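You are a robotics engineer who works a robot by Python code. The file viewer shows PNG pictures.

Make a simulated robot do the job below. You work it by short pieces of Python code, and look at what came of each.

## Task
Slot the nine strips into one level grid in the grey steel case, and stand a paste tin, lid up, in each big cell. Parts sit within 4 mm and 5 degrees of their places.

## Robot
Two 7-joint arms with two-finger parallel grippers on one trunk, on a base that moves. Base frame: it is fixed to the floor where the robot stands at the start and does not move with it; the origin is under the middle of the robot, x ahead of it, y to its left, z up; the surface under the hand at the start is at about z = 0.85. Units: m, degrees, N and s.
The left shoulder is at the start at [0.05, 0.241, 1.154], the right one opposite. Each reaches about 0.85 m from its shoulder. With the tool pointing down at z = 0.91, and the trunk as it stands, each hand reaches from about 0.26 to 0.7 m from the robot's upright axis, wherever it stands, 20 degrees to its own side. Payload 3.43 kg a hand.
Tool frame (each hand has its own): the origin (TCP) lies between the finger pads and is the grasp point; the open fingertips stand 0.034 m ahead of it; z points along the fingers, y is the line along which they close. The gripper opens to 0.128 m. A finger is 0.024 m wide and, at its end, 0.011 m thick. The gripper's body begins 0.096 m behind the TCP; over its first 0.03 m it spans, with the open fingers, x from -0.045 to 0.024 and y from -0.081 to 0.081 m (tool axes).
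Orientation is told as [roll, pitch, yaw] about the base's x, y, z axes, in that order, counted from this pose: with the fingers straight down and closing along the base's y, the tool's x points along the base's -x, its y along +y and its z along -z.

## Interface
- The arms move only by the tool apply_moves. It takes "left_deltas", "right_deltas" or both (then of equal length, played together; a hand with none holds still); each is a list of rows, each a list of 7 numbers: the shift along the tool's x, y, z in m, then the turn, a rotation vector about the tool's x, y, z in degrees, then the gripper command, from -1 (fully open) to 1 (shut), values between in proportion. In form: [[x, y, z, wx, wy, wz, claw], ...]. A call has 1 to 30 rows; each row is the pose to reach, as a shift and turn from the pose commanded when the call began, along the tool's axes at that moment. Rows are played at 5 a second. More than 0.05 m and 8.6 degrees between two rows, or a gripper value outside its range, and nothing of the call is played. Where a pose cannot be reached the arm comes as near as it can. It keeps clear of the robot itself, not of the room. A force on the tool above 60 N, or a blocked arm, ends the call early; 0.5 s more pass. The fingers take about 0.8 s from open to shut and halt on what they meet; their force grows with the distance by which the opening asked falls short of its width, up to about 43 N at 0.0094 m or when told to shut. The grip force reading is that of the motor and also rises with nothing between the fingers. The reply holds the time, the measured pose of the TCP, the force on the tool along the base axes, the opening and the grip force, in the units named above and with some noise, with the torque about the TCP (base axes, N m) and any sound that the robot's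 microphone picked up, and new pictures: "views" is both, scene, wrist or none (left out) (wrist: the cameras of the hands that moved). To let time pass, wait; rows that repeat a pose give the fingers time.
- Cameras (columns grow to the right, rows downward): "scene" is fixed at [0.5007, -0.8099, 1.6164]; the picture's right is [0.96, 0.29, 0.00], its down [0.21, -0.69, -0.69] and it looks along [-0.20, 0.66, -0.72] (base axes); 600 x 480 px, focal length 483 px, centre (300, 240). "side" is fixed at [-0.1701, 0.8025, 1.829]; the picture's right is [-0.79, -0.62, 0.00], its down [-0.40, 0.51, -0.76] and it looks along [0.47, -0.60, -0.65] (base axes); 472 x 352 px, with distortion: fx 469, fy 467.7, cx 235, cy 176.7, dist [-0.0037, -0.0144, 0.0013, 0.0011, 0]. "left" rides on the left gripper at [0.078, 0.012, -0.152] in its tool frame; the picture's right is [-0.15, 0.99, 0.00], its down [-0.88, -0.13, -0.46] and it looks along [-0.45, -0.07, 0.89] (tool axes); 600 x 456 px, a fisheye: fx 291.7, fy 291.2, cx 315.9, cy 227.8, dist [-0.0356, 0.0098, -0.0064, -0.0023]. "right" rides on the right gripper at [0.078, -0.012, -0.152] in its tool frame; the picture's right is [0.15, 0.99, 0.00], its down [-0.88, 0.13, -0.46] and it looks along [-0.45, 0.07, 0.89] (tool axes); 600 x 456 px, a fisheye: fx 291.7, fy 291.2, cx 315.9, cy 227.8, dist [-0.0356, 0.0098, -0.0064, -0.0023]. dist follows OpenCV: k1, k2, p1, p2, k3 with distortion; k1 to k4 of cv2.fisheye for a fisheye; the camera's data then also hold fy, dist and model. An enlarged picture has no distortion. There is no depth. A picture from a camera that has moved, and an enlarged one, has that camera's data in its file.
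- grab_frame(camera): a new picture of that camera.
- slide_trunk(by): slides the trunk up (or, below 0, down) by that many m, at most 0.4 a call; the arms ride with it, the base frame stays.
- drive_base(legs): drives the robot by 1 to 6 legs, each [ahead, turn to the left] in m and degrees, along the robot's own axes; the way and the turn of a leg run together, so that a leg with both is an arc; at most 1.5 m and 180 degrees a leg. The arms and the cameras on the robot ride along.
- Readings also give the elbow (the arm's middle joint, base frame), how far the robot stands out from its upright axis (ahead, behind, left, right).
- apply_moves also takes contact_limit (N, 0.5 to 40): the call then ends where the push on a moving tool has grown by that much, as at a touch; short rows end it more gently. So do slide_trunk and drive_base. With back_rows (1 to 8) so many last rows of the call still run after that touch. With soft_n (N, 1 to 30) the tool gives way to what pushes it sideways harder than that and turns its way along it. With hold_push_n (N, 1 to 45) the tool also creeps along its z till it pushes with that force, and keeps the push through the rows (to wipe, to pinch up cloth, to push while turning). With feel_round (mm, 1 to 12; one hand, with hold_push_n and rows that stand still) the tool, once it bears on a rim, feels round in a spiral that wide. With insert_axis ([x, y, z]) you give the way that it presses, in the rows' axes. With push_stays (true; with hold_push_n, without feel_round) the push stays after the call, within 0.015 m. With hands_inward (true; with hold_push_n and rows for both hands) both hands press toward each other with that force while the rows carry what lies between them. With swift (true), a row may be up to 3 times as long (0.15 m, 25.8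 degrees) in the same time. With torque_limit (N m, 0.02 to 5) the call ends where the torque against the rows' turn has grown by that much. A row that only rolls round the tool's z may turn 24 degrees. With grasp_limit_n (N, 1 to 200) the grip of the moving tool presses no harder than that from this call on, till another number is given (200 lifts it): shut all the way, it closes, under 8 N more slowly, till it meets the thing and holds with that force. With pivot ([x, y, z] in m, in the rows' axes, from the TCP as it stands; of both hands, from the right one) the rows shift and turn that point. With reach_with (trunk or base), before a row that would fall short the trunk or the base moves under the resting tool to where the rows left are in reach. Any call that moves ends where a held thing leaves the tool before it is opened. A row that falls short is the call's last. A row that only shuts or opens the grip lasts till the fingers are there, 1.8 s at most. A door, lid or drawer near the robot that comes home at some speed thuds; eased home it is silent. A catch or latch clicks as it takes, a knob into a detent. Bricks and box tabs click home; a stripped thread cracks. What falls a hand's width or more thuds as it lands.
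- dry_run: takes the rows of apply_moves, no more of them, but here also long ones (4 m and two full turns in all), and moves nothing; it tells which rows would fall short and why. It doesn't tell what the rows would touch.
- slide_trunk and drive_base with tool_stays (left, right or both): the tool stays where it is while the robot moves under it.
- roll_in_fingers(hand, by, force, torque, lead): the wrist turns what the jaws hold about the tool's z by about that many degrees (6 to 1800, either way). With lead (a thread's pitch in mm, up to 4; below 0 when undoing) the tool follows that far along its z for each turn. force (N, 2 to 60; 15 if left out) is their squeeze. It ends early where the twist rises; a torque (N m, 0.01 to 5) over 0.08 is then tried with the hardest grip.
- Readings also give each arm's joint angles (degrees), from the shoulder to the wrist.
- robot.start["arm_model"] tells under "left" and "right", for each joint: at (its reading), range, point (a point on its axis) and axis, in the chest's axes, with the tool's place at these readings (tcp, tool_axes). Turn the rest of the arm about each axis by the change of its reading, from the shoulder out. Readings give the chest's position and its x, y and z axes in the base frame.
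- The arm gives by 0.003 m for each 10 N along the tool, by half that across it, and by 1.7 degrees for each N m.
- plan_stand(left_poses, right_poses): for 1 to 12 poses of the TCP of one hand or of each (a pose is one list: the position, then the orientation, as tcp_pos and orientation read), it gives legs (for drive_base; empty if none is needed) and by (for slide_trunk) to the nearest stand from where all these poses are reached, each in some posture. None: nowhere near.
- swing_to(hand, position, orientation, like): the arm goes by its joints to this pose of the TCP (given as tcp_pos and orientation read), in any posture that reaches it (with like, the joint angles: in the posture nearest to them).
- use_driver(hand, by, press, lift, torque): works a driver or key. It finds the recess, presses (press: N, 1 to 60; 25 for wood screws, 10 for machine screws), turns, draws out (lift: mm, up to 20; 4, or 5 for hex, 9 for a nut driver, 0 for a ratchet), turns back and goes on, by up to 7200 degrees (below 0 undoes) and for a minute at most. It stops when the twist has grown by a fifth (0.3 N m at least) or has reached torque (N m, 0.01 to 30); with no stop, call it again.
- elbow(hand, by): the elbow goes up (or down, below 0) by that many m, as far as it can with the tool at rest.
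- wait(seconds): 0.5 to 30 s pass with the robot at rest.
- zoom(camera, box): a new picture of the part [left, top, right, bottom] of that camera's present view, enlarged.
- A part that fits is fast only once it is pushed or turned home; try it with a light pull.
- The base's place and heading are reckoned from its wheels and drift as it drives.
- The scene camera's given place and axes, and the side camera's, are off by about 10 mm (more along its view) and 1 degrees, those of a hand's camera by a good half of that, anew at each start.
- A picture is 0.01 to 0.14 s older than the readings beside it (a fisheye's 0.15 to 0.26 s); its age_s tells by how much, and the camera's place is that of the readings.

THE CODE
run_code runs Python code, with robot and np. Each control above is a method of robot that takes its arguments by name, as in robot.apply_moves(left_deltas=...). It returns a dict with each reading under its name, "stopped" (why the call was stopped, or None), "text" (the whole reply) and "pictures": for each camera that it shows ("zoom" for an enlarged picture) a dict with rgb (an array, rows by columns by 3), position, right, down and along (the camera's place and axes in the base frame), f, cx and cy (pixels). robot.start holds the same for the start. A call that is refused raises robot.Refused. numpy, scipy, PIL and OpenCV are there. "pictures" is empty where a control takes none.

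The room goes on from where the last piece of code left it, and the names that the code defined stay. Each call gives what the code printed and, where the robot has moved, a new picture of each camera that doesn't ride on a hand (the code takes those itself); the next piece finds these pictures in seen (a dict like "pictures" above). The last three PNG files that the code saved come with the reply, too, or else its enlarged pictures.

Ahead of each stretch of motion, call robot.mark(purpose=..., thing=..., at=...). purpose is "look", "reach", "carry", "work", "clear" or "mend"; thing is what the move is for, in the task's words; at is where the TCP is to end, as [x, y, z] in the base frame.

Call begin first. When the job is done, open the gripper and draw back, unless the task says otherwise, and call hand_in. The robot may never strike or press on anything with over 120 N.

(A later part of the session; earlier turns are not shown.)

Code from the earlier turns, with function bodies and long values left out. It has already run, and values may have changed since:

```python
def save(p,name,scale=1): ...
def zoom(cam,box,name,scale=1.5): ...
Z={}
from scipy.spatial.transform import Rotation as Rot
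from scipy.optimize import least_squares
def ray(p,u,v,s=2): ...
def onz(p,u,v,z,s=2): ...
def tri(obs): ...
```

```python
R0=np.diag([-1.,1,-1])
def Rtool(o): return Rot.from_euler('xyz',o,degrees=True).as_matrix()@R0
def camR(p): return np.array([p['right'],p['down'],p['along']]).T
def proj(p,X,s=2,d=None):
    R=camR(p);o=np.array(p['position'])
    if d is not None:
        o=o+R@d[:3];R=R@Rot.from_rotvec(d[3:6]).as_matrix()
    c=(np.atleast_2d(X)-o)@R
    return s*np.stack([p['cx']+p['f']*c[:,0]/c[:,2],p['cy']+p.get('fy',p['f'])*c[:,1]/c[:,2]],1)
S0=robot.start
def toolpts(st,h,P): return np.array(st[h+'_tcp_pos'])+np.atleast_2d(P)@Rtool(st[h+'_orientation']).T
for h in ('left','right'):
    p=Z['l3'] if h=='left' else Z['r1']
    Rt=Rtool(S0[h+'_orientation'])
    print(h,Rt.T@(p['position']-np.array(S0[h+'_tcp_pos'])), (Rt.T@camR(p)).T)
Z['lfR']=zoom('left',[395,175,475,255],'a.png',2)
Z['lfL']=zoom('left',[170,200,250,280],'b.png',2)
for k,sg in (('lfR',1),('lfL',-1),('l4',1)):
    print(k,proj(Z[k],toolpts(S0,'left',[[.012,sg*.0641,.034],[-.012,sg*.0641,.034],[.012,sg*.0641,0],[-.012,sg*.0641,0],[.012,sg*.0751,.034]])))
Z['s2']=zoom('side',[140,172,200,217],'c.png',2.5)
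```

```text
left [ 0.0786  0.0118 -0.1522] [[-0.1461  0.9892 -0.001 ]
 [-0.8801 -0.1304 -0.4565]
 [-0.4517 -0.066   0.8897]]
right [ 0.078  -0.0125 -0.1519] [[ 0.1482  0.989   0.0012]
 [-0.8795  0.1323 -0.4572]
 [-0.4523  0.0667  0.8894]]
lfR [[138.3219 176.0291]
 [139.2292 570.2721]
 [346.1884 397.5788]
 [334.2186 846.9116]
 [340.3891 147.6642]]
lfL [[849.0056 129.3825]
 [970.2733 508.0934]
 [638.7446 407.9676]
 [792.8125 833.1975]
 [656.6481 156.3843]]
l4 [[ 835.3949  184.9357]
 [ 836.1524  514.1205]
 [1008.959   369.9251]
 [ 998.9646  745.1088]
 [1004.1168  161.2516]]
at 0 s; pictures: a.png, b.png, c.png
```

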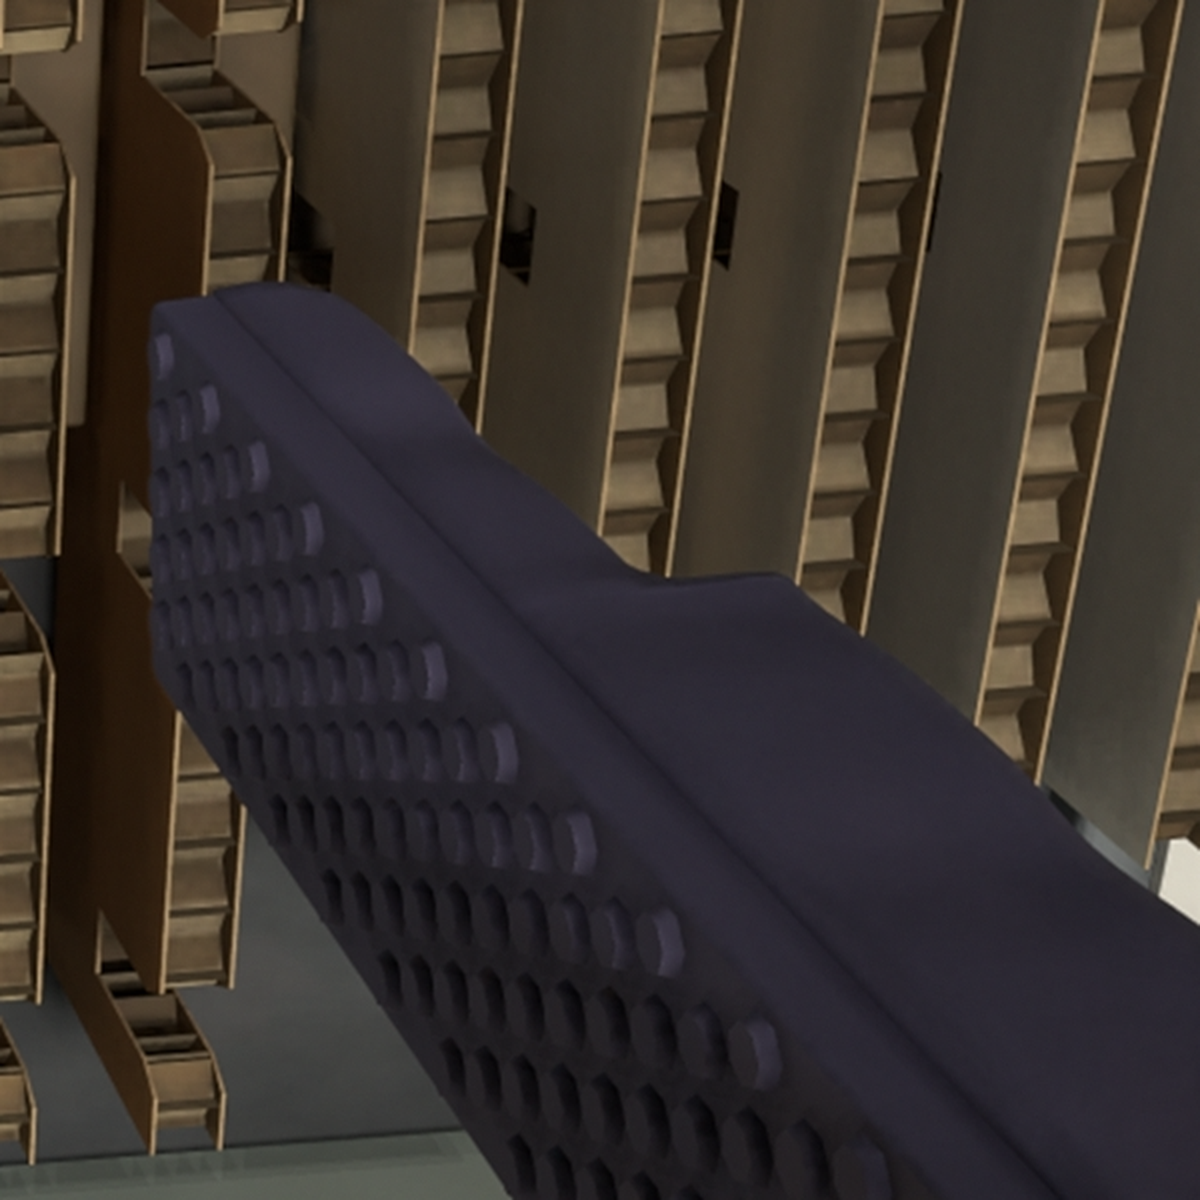

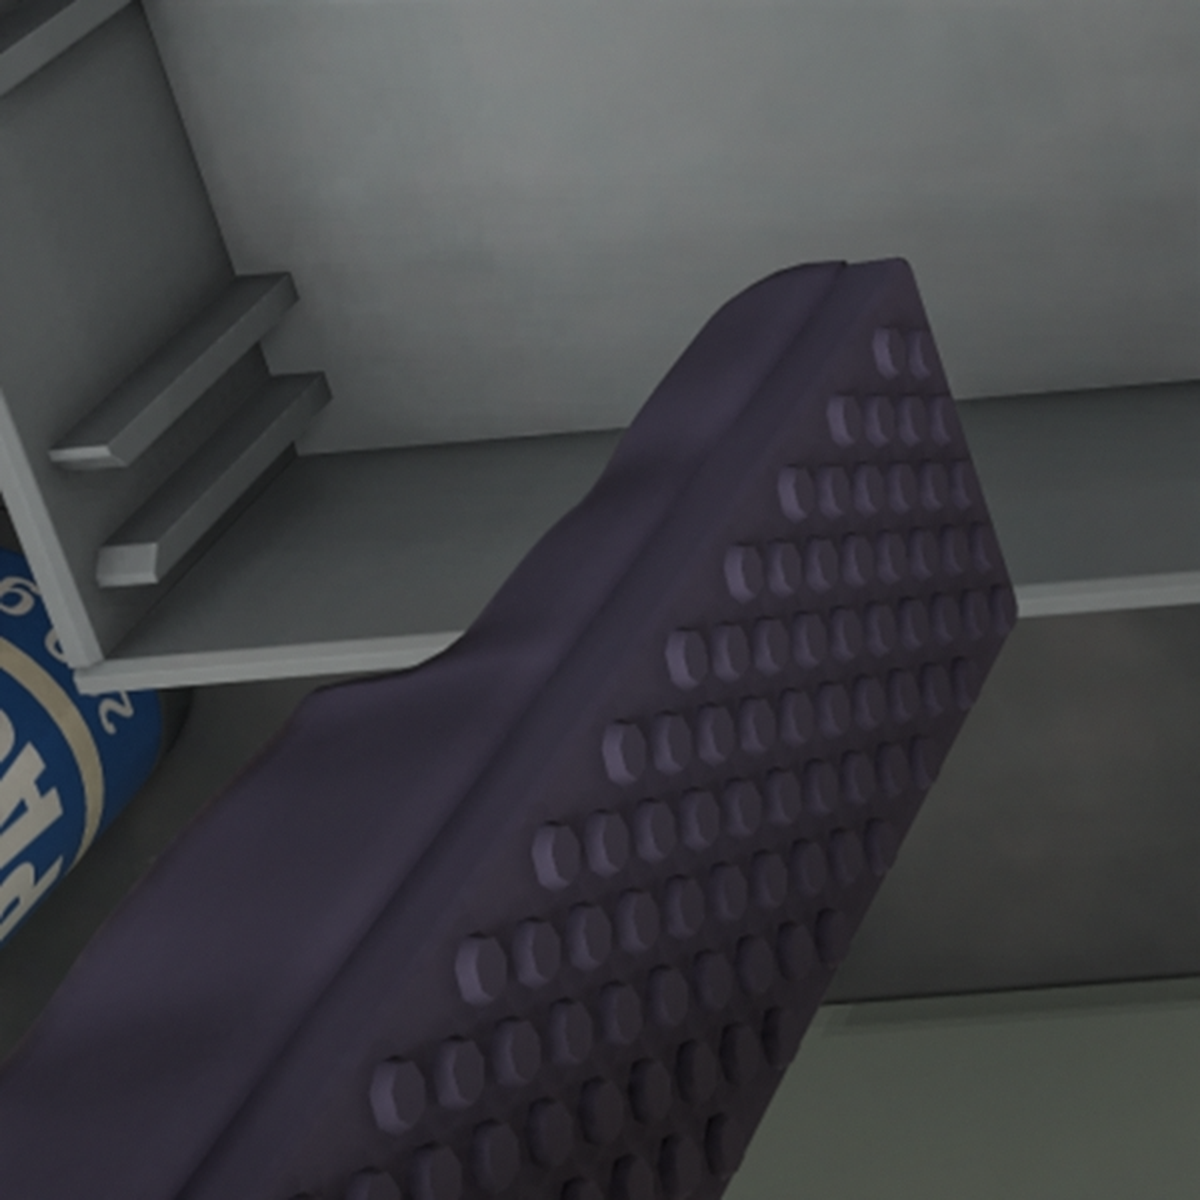

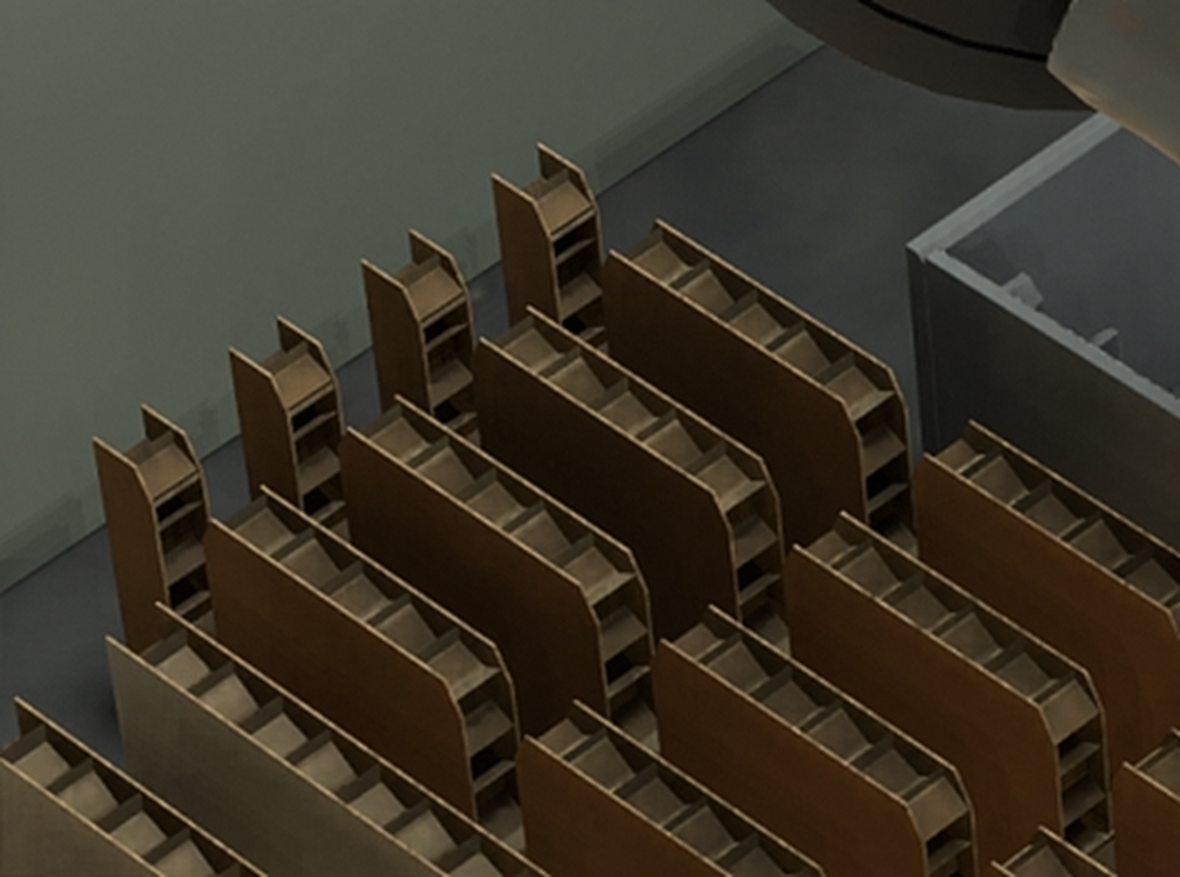

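```python
Z['c4']=zoom('scene',[345,105,425,169],'a.png',2)
Z['s3']=zoom('side',[170,215,250,285],'b.png',2.5)
Z['l5']=zoom('left',[400,80,500,180],'c.png',2)
```

```text
at 0 s; pictures: a.png, b.png, c.png
```

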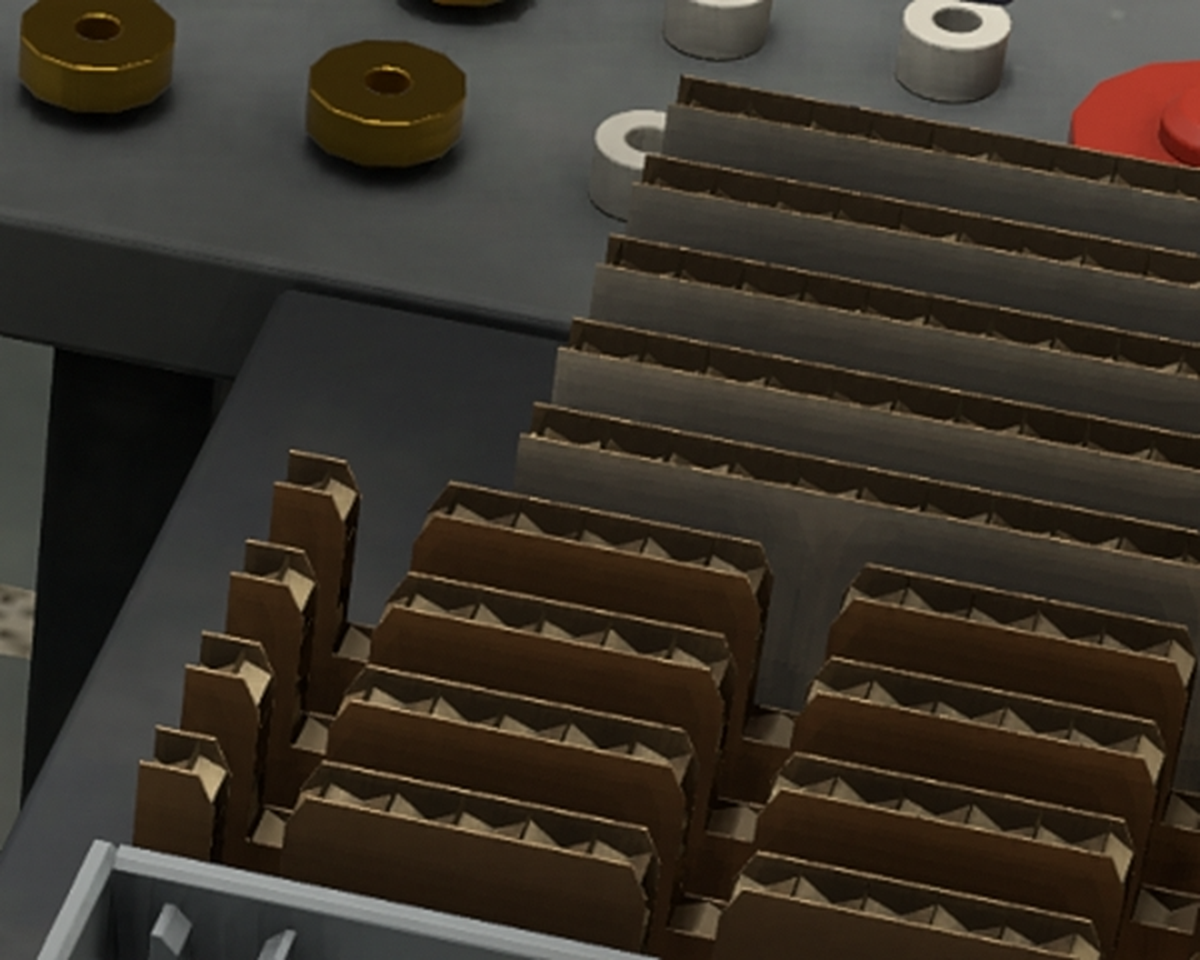

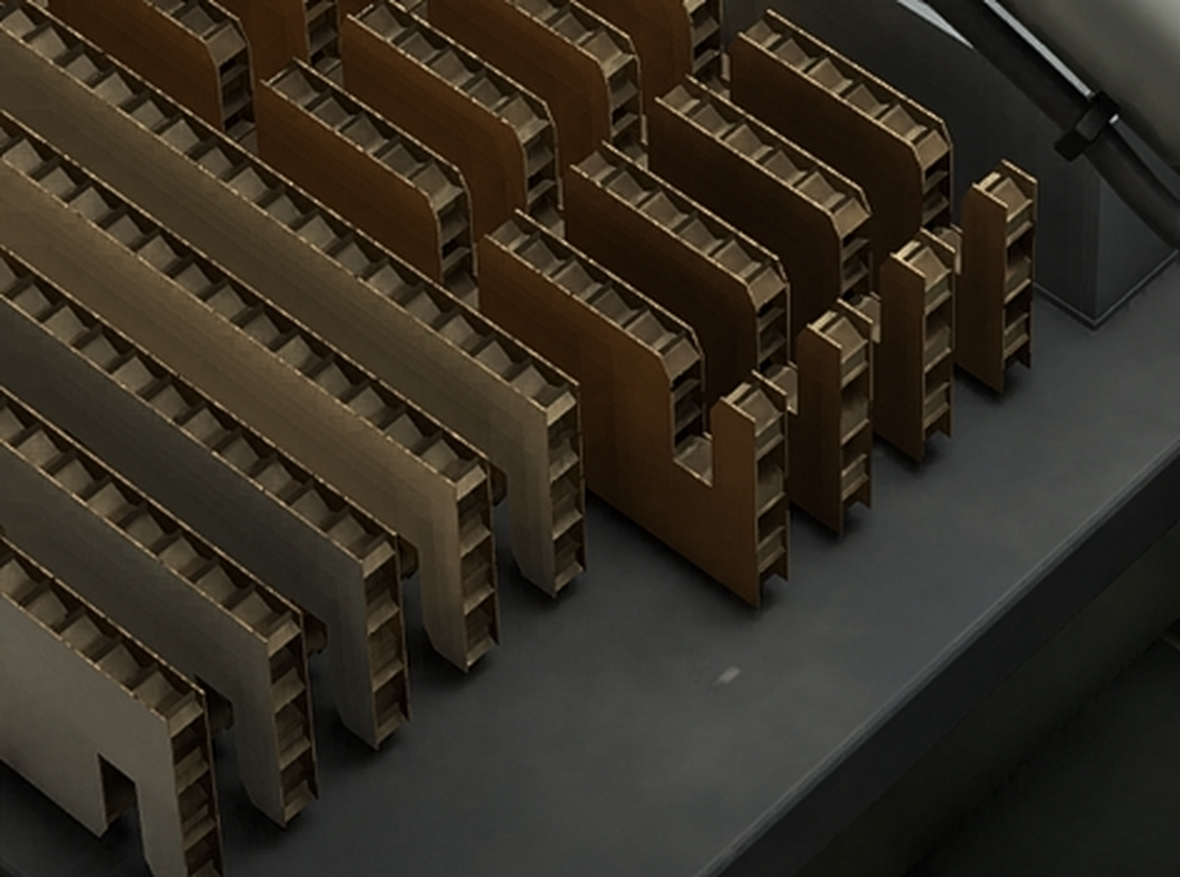

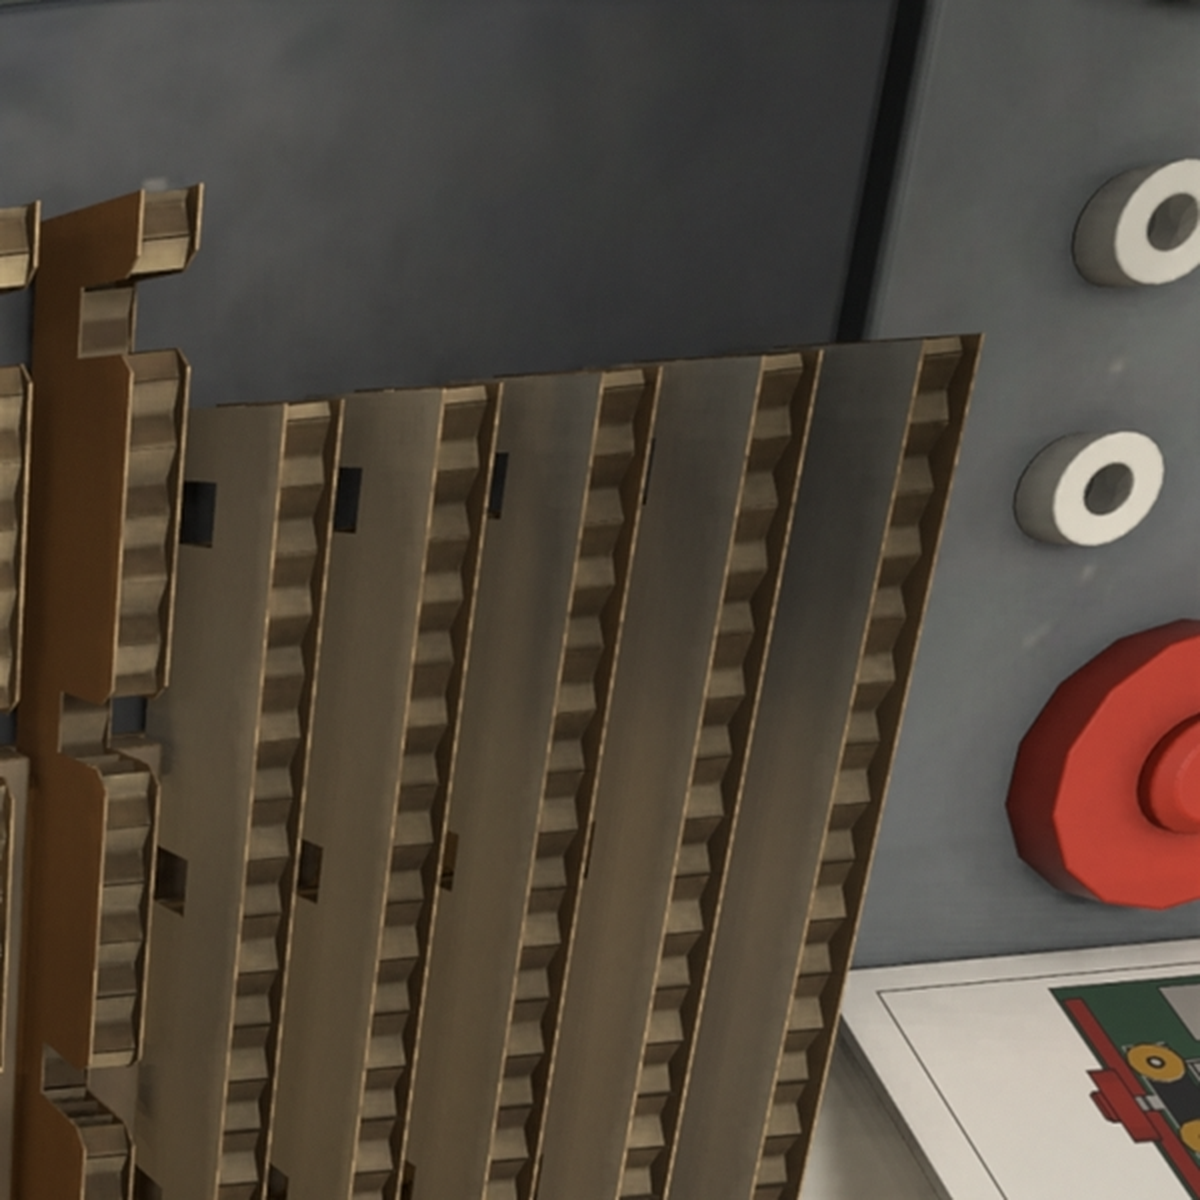

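```python
Z['rfL']=zoom('right',[170,160,250,240],'a.png',2)
Z['rfR']=zoom('right',[380,180,500,300],'b.png',2)
Z['s4']=zoom('side',[112,195,172,255],'c.png',2.5)
for k,sg in (('rfR',1),('rfL',-1)):
    print(k,proj(Z[k],toolpts(S0,'right',[[.012,sg*.0641,.034],[-.012,sg*.0641,.034],[.012,sg*.0641,0],[-.012,sg*.0641,0],[.012,sg*.0751,.034]])))
```

```text
rfR [[235.1809 297.8252]
 [160.3861 528.3915]
 [364.4966 466.9778]
 [269.4431 725.9273]
 [352.1756 314.5083]]
rfL [[ 892.0506  357.2267]
 [ 889.8419  764.4745]
 [ 678.9794  584.0945]
 [ 689.8013 1048.4884]
 [ 683.5528  327.4956]]
at 0 s; pictures: a.png, b.png, c.png
```

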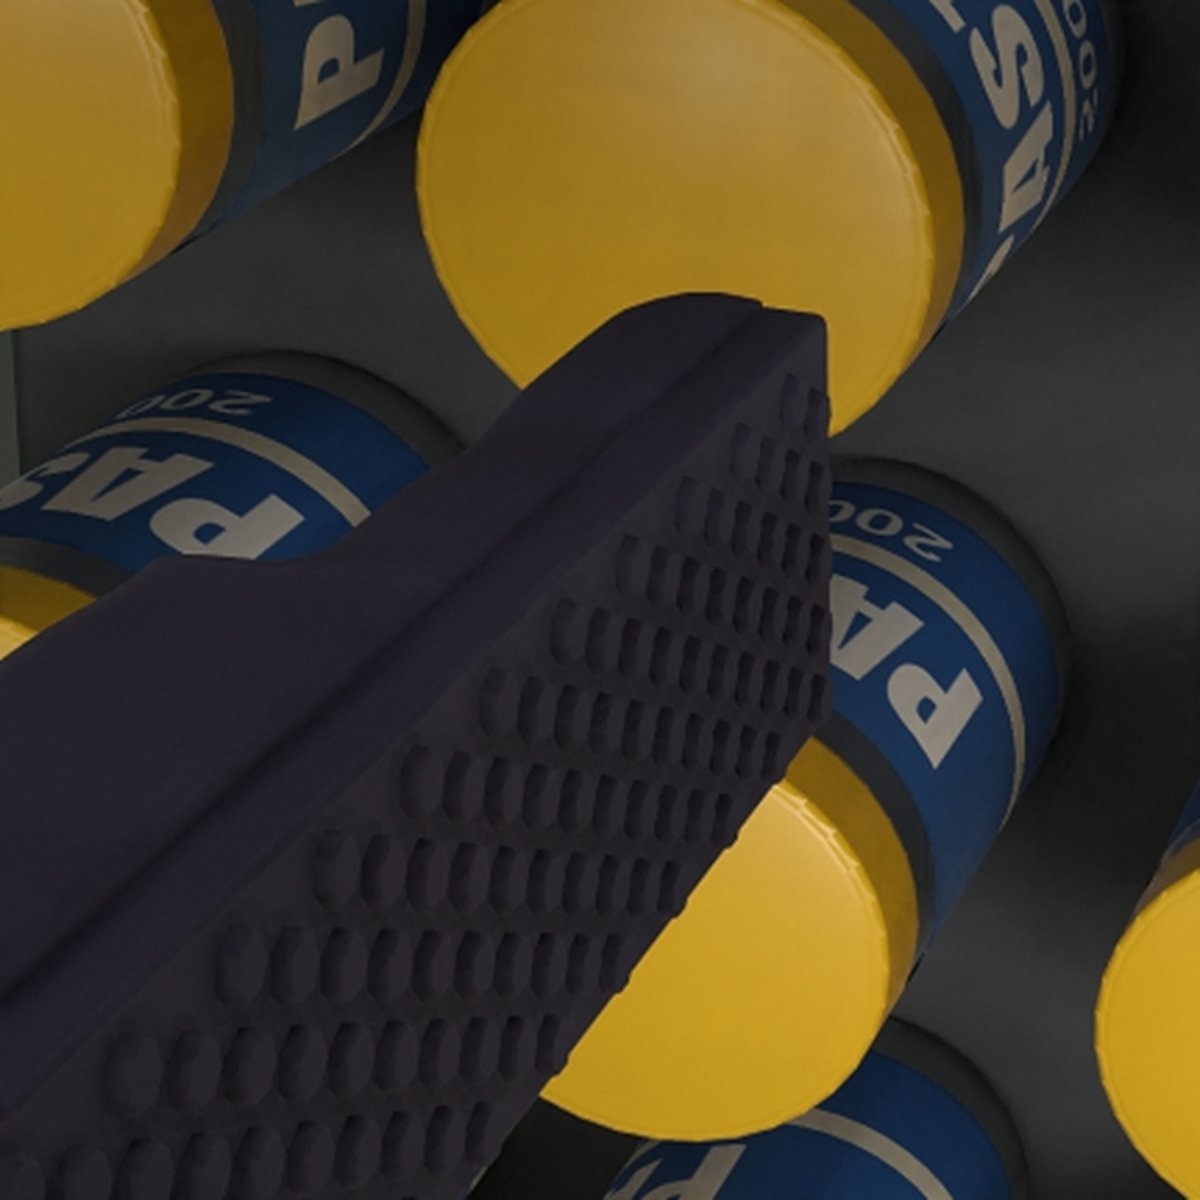

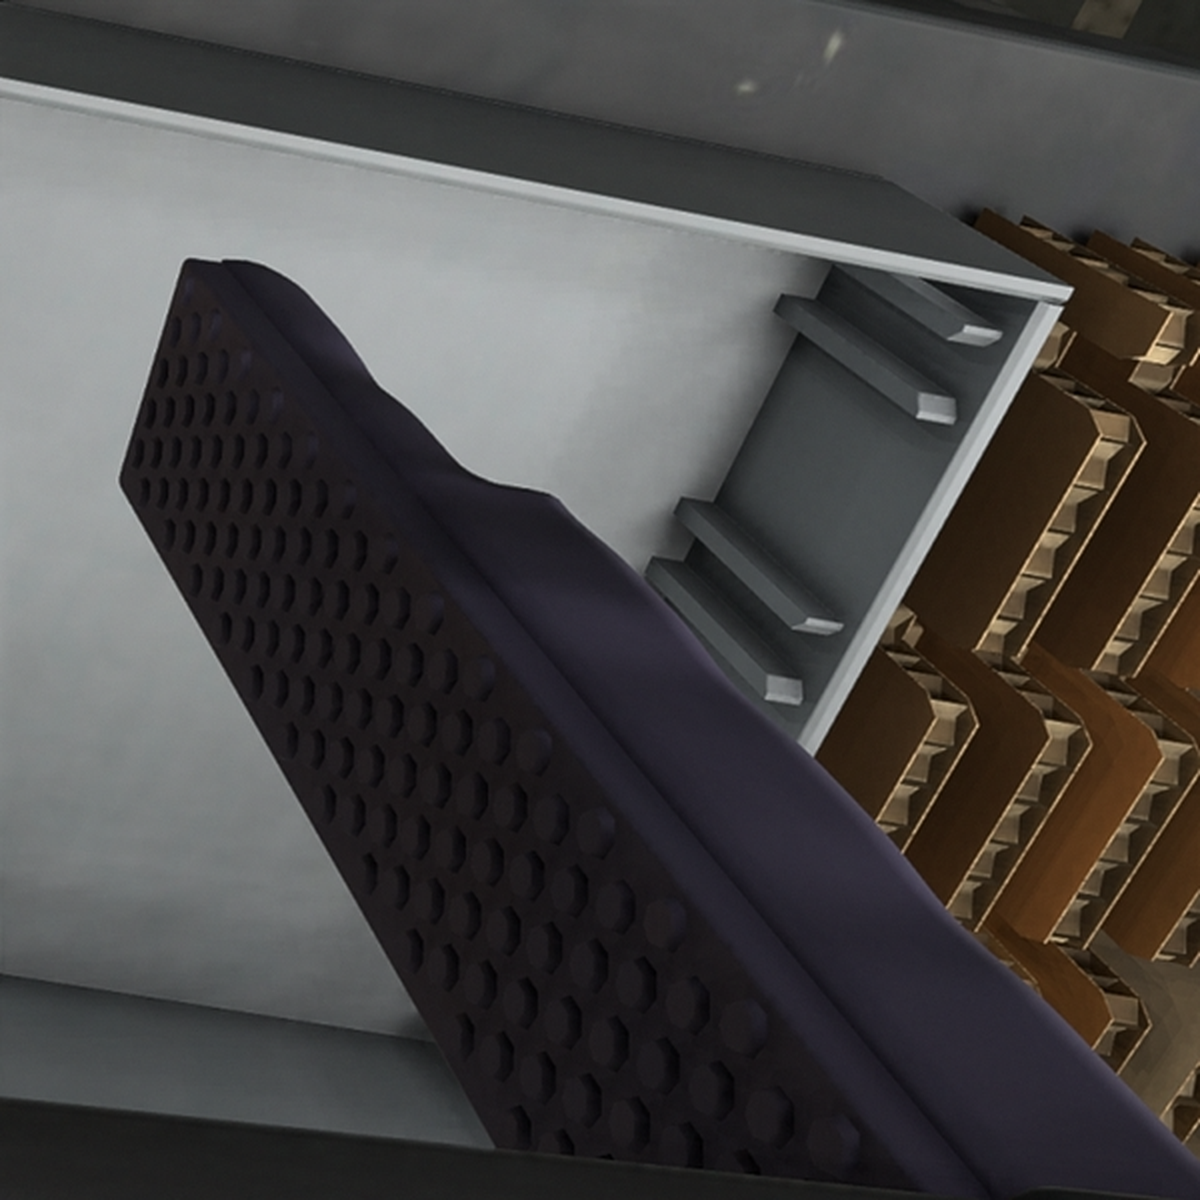

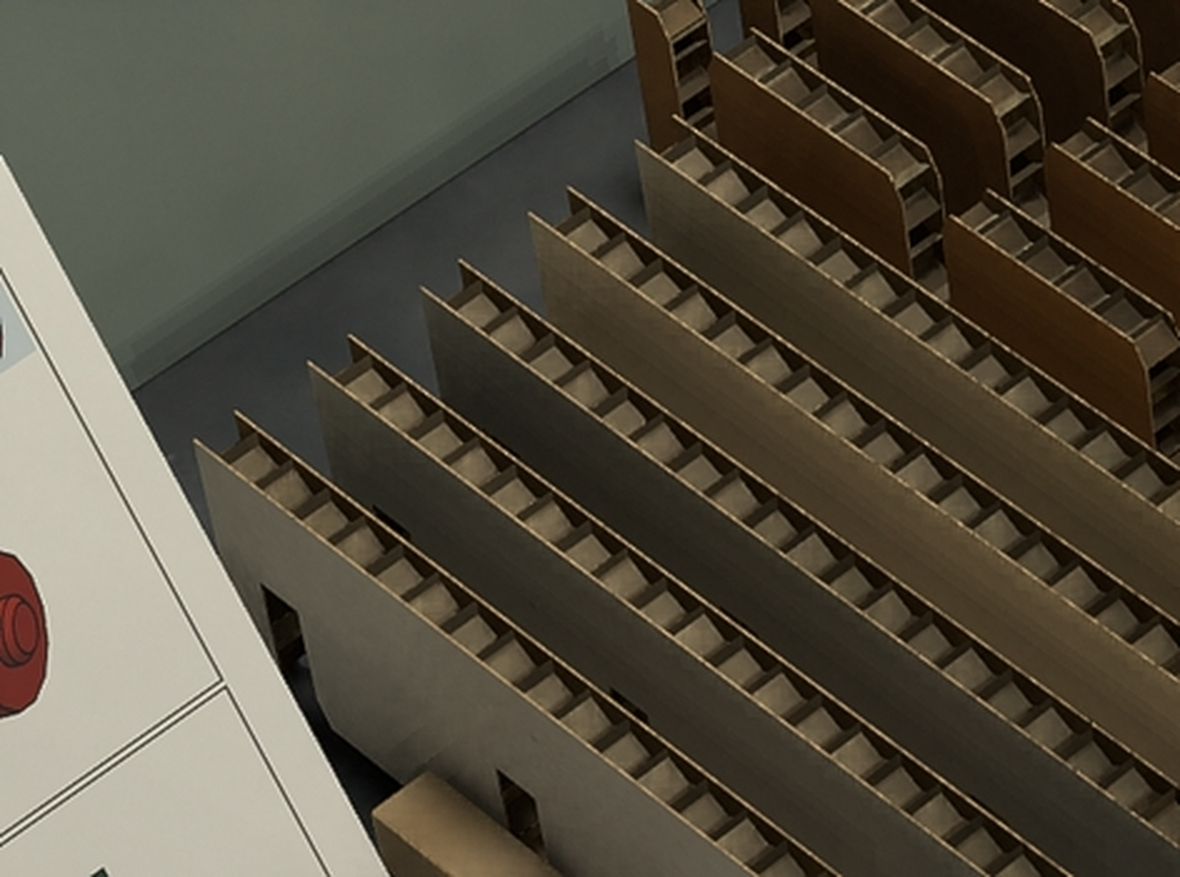

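```python
SC={k:2 for k in Z}
for k in ('s2','s3','s4'): SC[k]=2.5
CAM={k:{'l':'left','r':'right','c':'scene','s':'side'}[k[0]] for k in Z}
POSE={k:('L0' if k[0]=='l' else 'R0' if k[0]=='r' else None) for k in Z}
STATE={k:S0 for k in Z}
P={};PRI={}
def addp(n,v,sig=None):
    P[n]=np.atleast_1d(np.array(v,float))
    if sig is not None: PRI[n]=(P[n].copy(),np.broadcast_to(np.array(sig,float),P[n].shape).copy())
for c in ('left','right'): addp('cam_'+c,np.zeros(6),[.005]*3+[np.radians(.5)]*3)
for c in ('scene','side'): addp('cam_'+c,np.zeros(6),[.01,.01,.02]+[np.radians(1)]*3)
def addpose(n): addp('pose_'+n,np.zeros(6),[.0003]*3+[np.radians(.06)]*3)
addpose('L0');addpose('R0')
addp('case',[.455,-.08,-.05]);addp('CW',.245);addp('CL',.315);addp('zrim',.915);addp('ztab',.85,.01)
addp('LL',.305);addp('LS',.235);addp('T',.012);addp('ztop',.915);addp('zbot',.853)
for i in range(9): addp('st%d'%i,[.48,.11+.03*i,0],[.1,.1,.1])
addp('fw',.011,.001);addp('ftip',.034,.0005)
def rz(a): c,s=np.cos(a),np.sin(a);return np.array([[c,-s,0],[s,c,0],[0,0,1]])
def casept(P,x,y,z): c=P['case'];return np.array([c[0],c[1],0])+rz(c[2])@np.array([x,y,z])
def feat(P,f,key=None):
    t=f[0]
    if t=='st':
        _,i,ex,ey,top=f;s=P['st%d'%i];L=P['LL' if i<4 else 'LS'][0]
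        return np.array([s[0],s[1],0])+rz(s[2])@np.array([ex*L/2,ey*P['T'][0]/2,P['ztop' if top else 'zbot'][0]])
    if t=='case':
        _,ex,ey,top=f;return casept(P,ex*P['CW'][0]/2,ey*P['CL'][0]/2,P['zrim' if top else 'ztab'][0])
    if t=='pt': return P[f[1]]
    if t=='fn': return f[1](P)
OBS=[]
def ob(k,u,v,*f,sig=2.5): OBS.append((k,u,v,f,sig))
def stobs(k,ex,lst,top=1,i0=0):
    for i,(a,b) in enumerate(lst):
        if a: ob(k,*a,'st',i0+i,ex,-1,top)
        if b: ob(k,*b,'st',i0+i,ex,1,top)
stobs('l3',-1,[((340,225),(414,217)),((532,204),(607,197)),((726,183),(803,175)),((921,162),(998,154))])
stobs('l4',1,[((377,1037),(438,1033)),((531,1025),(593,1022)),((688,1013),(750,1009)),((845,1001),(908,997))])
stobs('c3',1,[((930,668),(935,628)),((946,558),(951,519)),((962,451),(967,412)),((977,348),(982,313)),((765,205),(770,171)),((781,109),(786,76))])
stobs('s2',1,[((539,143),(492,175)),((411,229),(362,260)),((278,315),(229,348)),((143,404),(93,437)),((157,602),(107,636))])
stobs('c4',-1,[((139,761),(156,727)),((185,666),(202,632)),((230,573),(246,540)),((274,482),(290,450)),((519,434),(534,403)),((558,348),(572,318)),((595,264),(609,235)),((632,183),(646,155)),((668,103),(681,75))])
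stobs('s3',-1,[((1037,181),(1004,209)),((955,250),(922,277)),((872,320),(839,348)),((787,393),(753,421)),((579,385),(545,412)),((488,457),(454,484)),((396,534),(361,562)),((301,611),(266,639)),((204,691),(167,720))])
stobs('s3',-1,[((1030,368),(1001,395)),((951,437),(920,463)),((871,509),(839,536)),((788,581),(757,608))],top=0)
stobs('l5',-1,[((283,404),(346,399)),((442,388),(504,382)),((601,371),(663,366)),((761,355),(824,350)),((922,339),(985,334))],i0=4)
stobs('s4',1,[((674,114),(636,141)),((568,186),(528,212)),((459,259),(420,286)),((349,334),(308,361)),((235,409),(193,438))],i0=4)
ob('l3',187,234,'case',-1,1,1);ob('l4',241,745,'case',1,1,1);ob('c3',492,670,'case',1,1,1);ob('s2',906,245,'case',1,1,1)
ob('c4',96,840,'case',-1,1,1);ob('s3',1095,328,'case',-1,1,0,sig=4);ob('lfL',78,693,'case',1,-1,1);ob('l2',233,441,'case',-1,-1,1)
ob('c1',895,873,'case',1,-1,1);ob('rfR',1074,289,'case',-1,1,1);ob('rfR',886,178,'case',-1,1,0,sig=4);ob('r1',146,347,'case',-1,-1,1);ob('r1',148,314,'case',-1,-1,0)
ob('c2',897,331,'case',1,-1,0,sig=4)
FOBS=[('lfR',152,301,1,1),('lfR',152,668,-1,1),('lfL',908,257,1,-1),('lfL',1021,614,-1,-1),('rfL',826,315,1,-1),('rfL',828,716,-1,-1),('rfR',186,258,1,1),('rfR',119,484,-1,1)]
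def camd(P,k):
    d=P['cam_'+CAM[k]].copy()
    if POSE[k]: d=d+P['pose_'+POSE[k]]
    return d
EXTRA=[]
def resid(P,detail=False):
    r=[]
    for k,u,v,f,sig in OBS:
        e=(proj(Z[k],feat(P,f),SC[k],camd(P,k))[0]-[u,v]); r+=list(e/sig)
        if detail and np.abs(e).max()>detail*sig: print(k,f[:5],(u,v),e.round(1))
    for k,u,v,ex,ey in FOBS:
        h=CAM[k];st=STATE[k]
        X=np.array([ex*P['fw'][0],ey*st[h+'_gripper_width']/2,P['ftip'][0]])
        # in tool frame, with the nominal mount
        e=proj(dict(Z[k],**MOUNT[h]),X,SC[k],P['cam_'+h])[0]-[u,v]; r+=list(e/8)
        if detail: print('finger',k,e.round(1))
    for n,(m,s) in PRI.items(): r+=list((P[n]-m)/s)
    for g in EXTRA: r+=list(np.atleast_1d(g(P)))
    return np.array(r)
MOUNT={}
for h,k in (('left','l3'),('right','r1')):
    Rt=Rtool(S0[h+'_orientation']);M=Rt.T@camR(Z[k])
    MOUNT[h]=dict(position=Rt.T@(Z[k]['position']-np.array(S0[h+'_tcp_pos'])),right=M[:,0],down=M[:,1],along=M[:,2])
def solve(names=None,detail=2,show=True):
    names=names or list(P)
    def un(x):
        Q=dict(P);i=0
        for n in names: Q[n]=x[i:i+len(P[n])];i+=len(P[n])
        return Q
    x0=np.concatenate([P[n] for n in names])
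    s=least_squares(lambda x:resid(un(x)),x0,x_scale=.001,loss='soft_l1',f_scale=2)
    P.update(un(s.x)); sd=un(np.sqrt(np.diag(np.linalg.pinv(s.jac.T@s.jac))))
    print('rms',np.sqrt(np.mean(s.fun**2)))
    resid(P,detail)
    if show:
        for n in names:
            if not n.startswith('pose'): print(n,P[n],'+-',sd[n])
solve()
```

```text
rms 0.3827203858831211
finger lfR [-0.7  1.5]
finger lfR [1.4 5.2]
finger lfL [-0.4 -3.4]
finger lfL [-0.8 -3.9]
finger rfL [-1.4  2.2]
finger rfL [ 0.8 -2.4]
finger rfR [1.2 1.1]
finger rfR [0.5 0. ]
cam_left [-0.0013 -0.0044 -0.0036  0.0092 -0.0029  0.0009] +- [0.0006 0.0008 0.0008 0.0034 0.0026 0.0025]
cam_right [ 0.003   0.0038 -0.001   0.0022  0.0028  0.0104] +- [0.001  0.0012 0.001  0.0054 0.0041 0.0031]
cam_scene [-0.0076  0.0139  0.0291  0.0025 -0.0103  0.0026] +- [0.0028 0.003  0.0045 0.0017 0.0023 0.0021]
cam_side [-0.0004 -0.0057 -0.0001 -0.0067  0.0056 -0.0058] +- [0.0035 0.0031 0.0062 0.002  0.0028 0.0023]
case [ 0.4483 -0.0823 -0.0542] +- [0.0011 0.0007 0.0028]
CW [0.249] +- [0.0014]
CL [0.3167] +- [0.0015]
zrim [0.9142] +- [0.0024]
ztab [0.8509] +- [0.003]
LL [0.3069] +- [0.0017]
LS [0.2392] +- [0.0014]
T [0.01] +- [0.0001]
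ztop [0.9143] +- [0.0024]
zbot [0.8544] +- [0.0028]
st0 [ 0.488   0.1002 -0.0539] +- [0.0013 0.0008 0.003 ]
st1 [ 0.4894  0.1265 -0.0538] +- [0.0014 0.0009 0.003 ]
st2 [ 0.4908  0.153  -0.0533] +- [0.0014 0.001  0.003 ]
st3 [ 0.4923  0.1794 -0.0532] +- [0.0014 0.0012 0.003 ]
st4 [ 0.4937  0.2058 -0.0538] +- [0.0014 0.0013 0.0032]
st5 [ 0.4951  0.2322 -0.0533] +- [0.0015 0.0015 0.0033]
st6 [ 0.4965  0.2586 -0.0532] +- [0.0015 0.0016 0.0034]
st7 [ 0.498   0.2849 -0.0532] +- [0.0016 0.0018 0.0034]
st8 [ 0.4995  0.3113 -0.0534] +- [0.0016 0.0019 0.0034]
fw [0.0116] +- [0.0002]
ftip [0.034] +- [0.0005]
at 0 s; pictures: none, as the robot has not moved
```

```python
def cp(k):
    p=Z[k];d=camd(P,k);R=camR(p);o=np.array(p['position'])+R@d[:3];R=R@Rot.from_rotvec(d[3:6]).as_matrix()
    return dict(p,position=o,right=R[:,0],down=R[:,1],along=R[:,2])
def tocase(X): c=P['case'];return rz(c[2]).T@(X-np.array([c[0],c[1],0]))
def tost(i,X): c=P['st%d'%i];return rz(c[2]).T@(X-np.array([c[0],c[1],0]))
def onplane(k,u,v,p0,n):
    o,d=ray(cp(k),u,v,SC[k]);return o+d*((p0-o)@n)/(d@n)
def onZ(k,u,v,z): return onz(cp(k),u,v,z,SC[k])
def triC(obs): return tri([(cp(k),u,v,SC[k]) for k,u,v in obs])
# slots of long strip 0 on its -y face
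s=P['st0'];n=rz(s[2])@[0,1,0];p0=np.array([s[0],s[1],0])-n*.005
for k,u,v in [('c3',709,794),('c3',786,811),('c3',738,628),('c3',750,662),('c3',857,653),('c3',832,678),('c3',383,555),('c3',353,582),('c3',268,528),('c3',276,560),('l3',317,337),('l3',319,419)]:
    print('slot',k,tost(0,onplane(k,u,v,p0,n)))
s=P['st8'];p0=np.array([s[0],s[1],0])+n*.005
for k,u,v in [('s4',262,584),('s4',298,612),('s4',499,769),('s4',538,800),('s3',100,755),('s3',135,783),('s3',105,828),('s3',100,838)]:
    print('sslot',k,tost(8,onplane(k,u,v,p0,n)))
# guides bottom
zf=P['zbot'][0]
for k,pts in [('c1',[(380,217),(391,219),(420,225),(432,227),(550,254),(562,256),(590,264),(602,266),(724,294),(737,296),(768,304),(779,306),(904,335),(916,337),(948,345),(960,347)]),('l3',[(118,806),(124,903),(165,805),(171,901)]),('l4',[(107,43),(156,41),(131,423),(177,421)]),('lfL',[(290,272),(299,297),(235,275),(323,372),(332,397),(272,376),(297,455)])]:
    for u,v in pts: print('g',k,tocase(onZ(k,u,v,zf)))
print('inner rim',tocase(onZ('l3',160,270,P['zrim'][0])),tocase(onZ('l4',215,722,P['zrim'][0])))
print('guide top',tocase(triC([('l3',108,345),('rfR',965,327)])[0]),tocase(triC([('l3',108,360),('rfR',966,343)])[0]))
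```

```text
slot c3 [ 0.1302 -0.005   0.884 ]
slot c3 [ 0.1412 -0.005   0.8839]
slot c3 [ 0.1267 -0.005   0.9144]
slot c3 [ 0.1298 -0.005   0.9089]
slot c3 [ 0.1433 -0.005   0.9144]
slot c3 [ 0.1412 -0.005   0.9091]
slot c3 [ 0.0764 -0.005   0.9142]
slot c3 [ 0.0733 -0.005   0.9083]
slot c3 [ 0.0597 -0.005   0.9147]
slot c3 [ 0.0619 -0.005   0.9094]
slot l3 [-0.141  -0.005   0.8835]
slot l3 [-0.13  -0.005  0.883]
sslot s4 [0.1065 0.005  0.8842]
sslot s4 [0.0959 0.005  0.8844]
sslot s4 [0.0382 0.005  0.8848]
sslot s4 [0.0273 0.005  0.8847]
sslot s3 [-0.0971  0.005   0.8844]
sslot s3 [-0.1073  0.005   0.8842]
sslot s3 [-0.0957  0.005   0.8593]
sslot s3 [-0.0936  0.005   0.8542]
g c1 [-0.1116  0.1445  0.8544]
g c1 [-0.1073  0.1448  0.8544]
g c1 [-0.0956  0.1451  0.8544]
g c1 [-0.0909  0.1455  0.8544]
g c1 [-0.044   0.1453  0.8544]
g c1 [-0.0393  0.1457  0.8544]
g c1 [-0.0281  0.1447  0.8544]
g c1 [-0.0236  0.1451  0.8544]
g c1 [0.0236 0.1448 0.8544]
g c1 [0.0284 0.1453 0.8544]
g c1 [0.0403 0.1447 0.8544]
g c1 [0.0444 0.145  0.8544]
g c1 [0.0913 0.1445 0.8544]
g c1 [0.0956 0.1449 0.8544]
g c1 [0.1075 0.1445 0.8544]
g c1 [0.1118 0.1448 0.8544]
g l3 [-0.0444  0.1465  0.8544]
g l3 [-0.0283  0.1465  0.8544]
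g l3 [-0.0438  0.1545  0.8544]
g l3 [-0.0279  0.1546  0.8544]
g l4 [0.0233 0.1465 0.8544]
g l4 [0.0237 0.1546 0.8544]
g l4 [0.0908 0.1465 0.8544]
g l4 [0.0912 0.1546 0.8544]
g lfL [ 0.0908 -0.1454  0.8544]
g lfL [ 0.0948 -0.1453  0.8544]
g lfL [ 0.0906 -0.1534  0.8544]
g lfL [ 0.1068 -0.1455  0.8544]
g lfL [ 0.1109 -0.1454  0.8544]
g lfL [ 0.1068 -0.1531  0.8544]
g lfL [ 0.1198 -0.1534  0.8544]
inner rim [-0.1206  0.1543  0.9142] [0.12   0.1544 0.9142]
guide top [-0.112   0.1467  0.9083] [-0.1098  0.1463  0.9111]
at 0 s; pictures: none, as the robot has not moved
```

```python
def toolcam(k):
    h=CAM[k];p=dict(Z[k],**MOUNT[h]);d=P['cam_'+h];R=camR(p);o=p['position']+R@d[:3];R=R@Rot.from_rotvec(d[3:6]).as_matrix()
    return dict(p,position=o,right=R[:,0],down=R[:,1],along=R[:,2])
for k,pts in (('lfR',[(152,301),(212,293),(285,283),(340,297),(400,345),(480,435),(560,500),(650,573),(720,574),(780,574),(1040,790),(1200,925)]),('rfL',[(826,315),(760,302),(700,293),(630,305),(520,395),(450,460),(330,553),(240,560),(170,557),(0,660)])):
    for u,v in pts:
        o,d=ray(toolcam(k),u,v,2);X=o+d*(.0116-o[0])/d[0];print(k,(u,v),X, 'thick',round(abs(X[1])-.0641,4))
print(triC([('c2',341,129),('l2',80,512)]),triC([('c2',551,198),('l2',175,750)]),triC([('c2',764,258),('l2',263,934)]),triC([('c2',988,320),('l2',336,1093)]))
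Z['c5']=zoom('scene',[240,80,340,210],'a.png',2)
```

```text
lfR (152, 301) [0.0116 0.0642 0.0343] thick 0.0001
lfR (212, 293) [0.0116 0.0675 0.0343] thick 0.0034
lfR (285, 283) [0.0116 0.0716 0.0342] thick 0.0075
lfR (340, 297) [0.0116 0.0735 0.031 ] thick 0.0094
lfR (400, 345) [0.0116 0.074  0.0229] thick 0.0099
lfR (480, 435) [0.0116 0.0734 0.0098] thick 0.0093
lfR (560, 500) [0.0116 0.074  0.001 ] thick 0.0099
lfR (650, 573) [ 0.0116  0.0745 -0.0079] thick 0.0104
lfR (720, 574) [ 0.0116  0.0772 -0.009 ] thick 0.0131
lfR (780, 574) [ 0.0116  0.0795 -0.0098] thick 0.0154
lfR (1040, 790) [ 0.0116  0.08   -0.0313] thick 0.0159
lfR (1200, 925) [ 0.0116  0.0802 -0.0422] thick 0.0161
rfL (826, 315) [ 0.0116 -0.0641  0.0345] thick 0.0
rfL (760, 302) [ 0.0116 -0.0678  0.0352] thick 0.0037
rfL (700, 293) [ 0.0116 -0.0711  0.0353] thick 0.007
rfL (630, 305) [ 0.0116 -0.0736  0.0319] thick 0.0095
rfL (520, 395) [ 0.0116 -0.0737  0.0163] thick 0.0096
rfL (450, 460) [ 0.0116 -0.0734  0.0065] thick 0.0093
rfL (330, 553) [ 0.0116 -0.0738 -0.0061] thick 0.0097
rfL (240, 560) [ 0.0116 -0.0768 -0.0081] thick 0.0127
rfL (170, 557) [ 0.0116 -0.0794 -0.0087] thick 0.0153
rfL (0, 660) [ 0.0116 -0.0806 -0.021 ] thick 0.0165
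(array([ 0.3322, -0.2799,  0.9415]), [np.float64(0.5), np.float64(0.5)]) (array([ 0.4201, -0.2902,  0.9417]), [np.float64(0.7), np.float64(0.7)]) (array([ 0.5035, -0.2946,  0.9408]), [np.float64(0.7), np.float64(0.7)]) (array([ 0.5875, -0.2992,  0.9414]), [np.float64(0.1), np.float64(0.1)])
at 0 s; pictures: a.png
```

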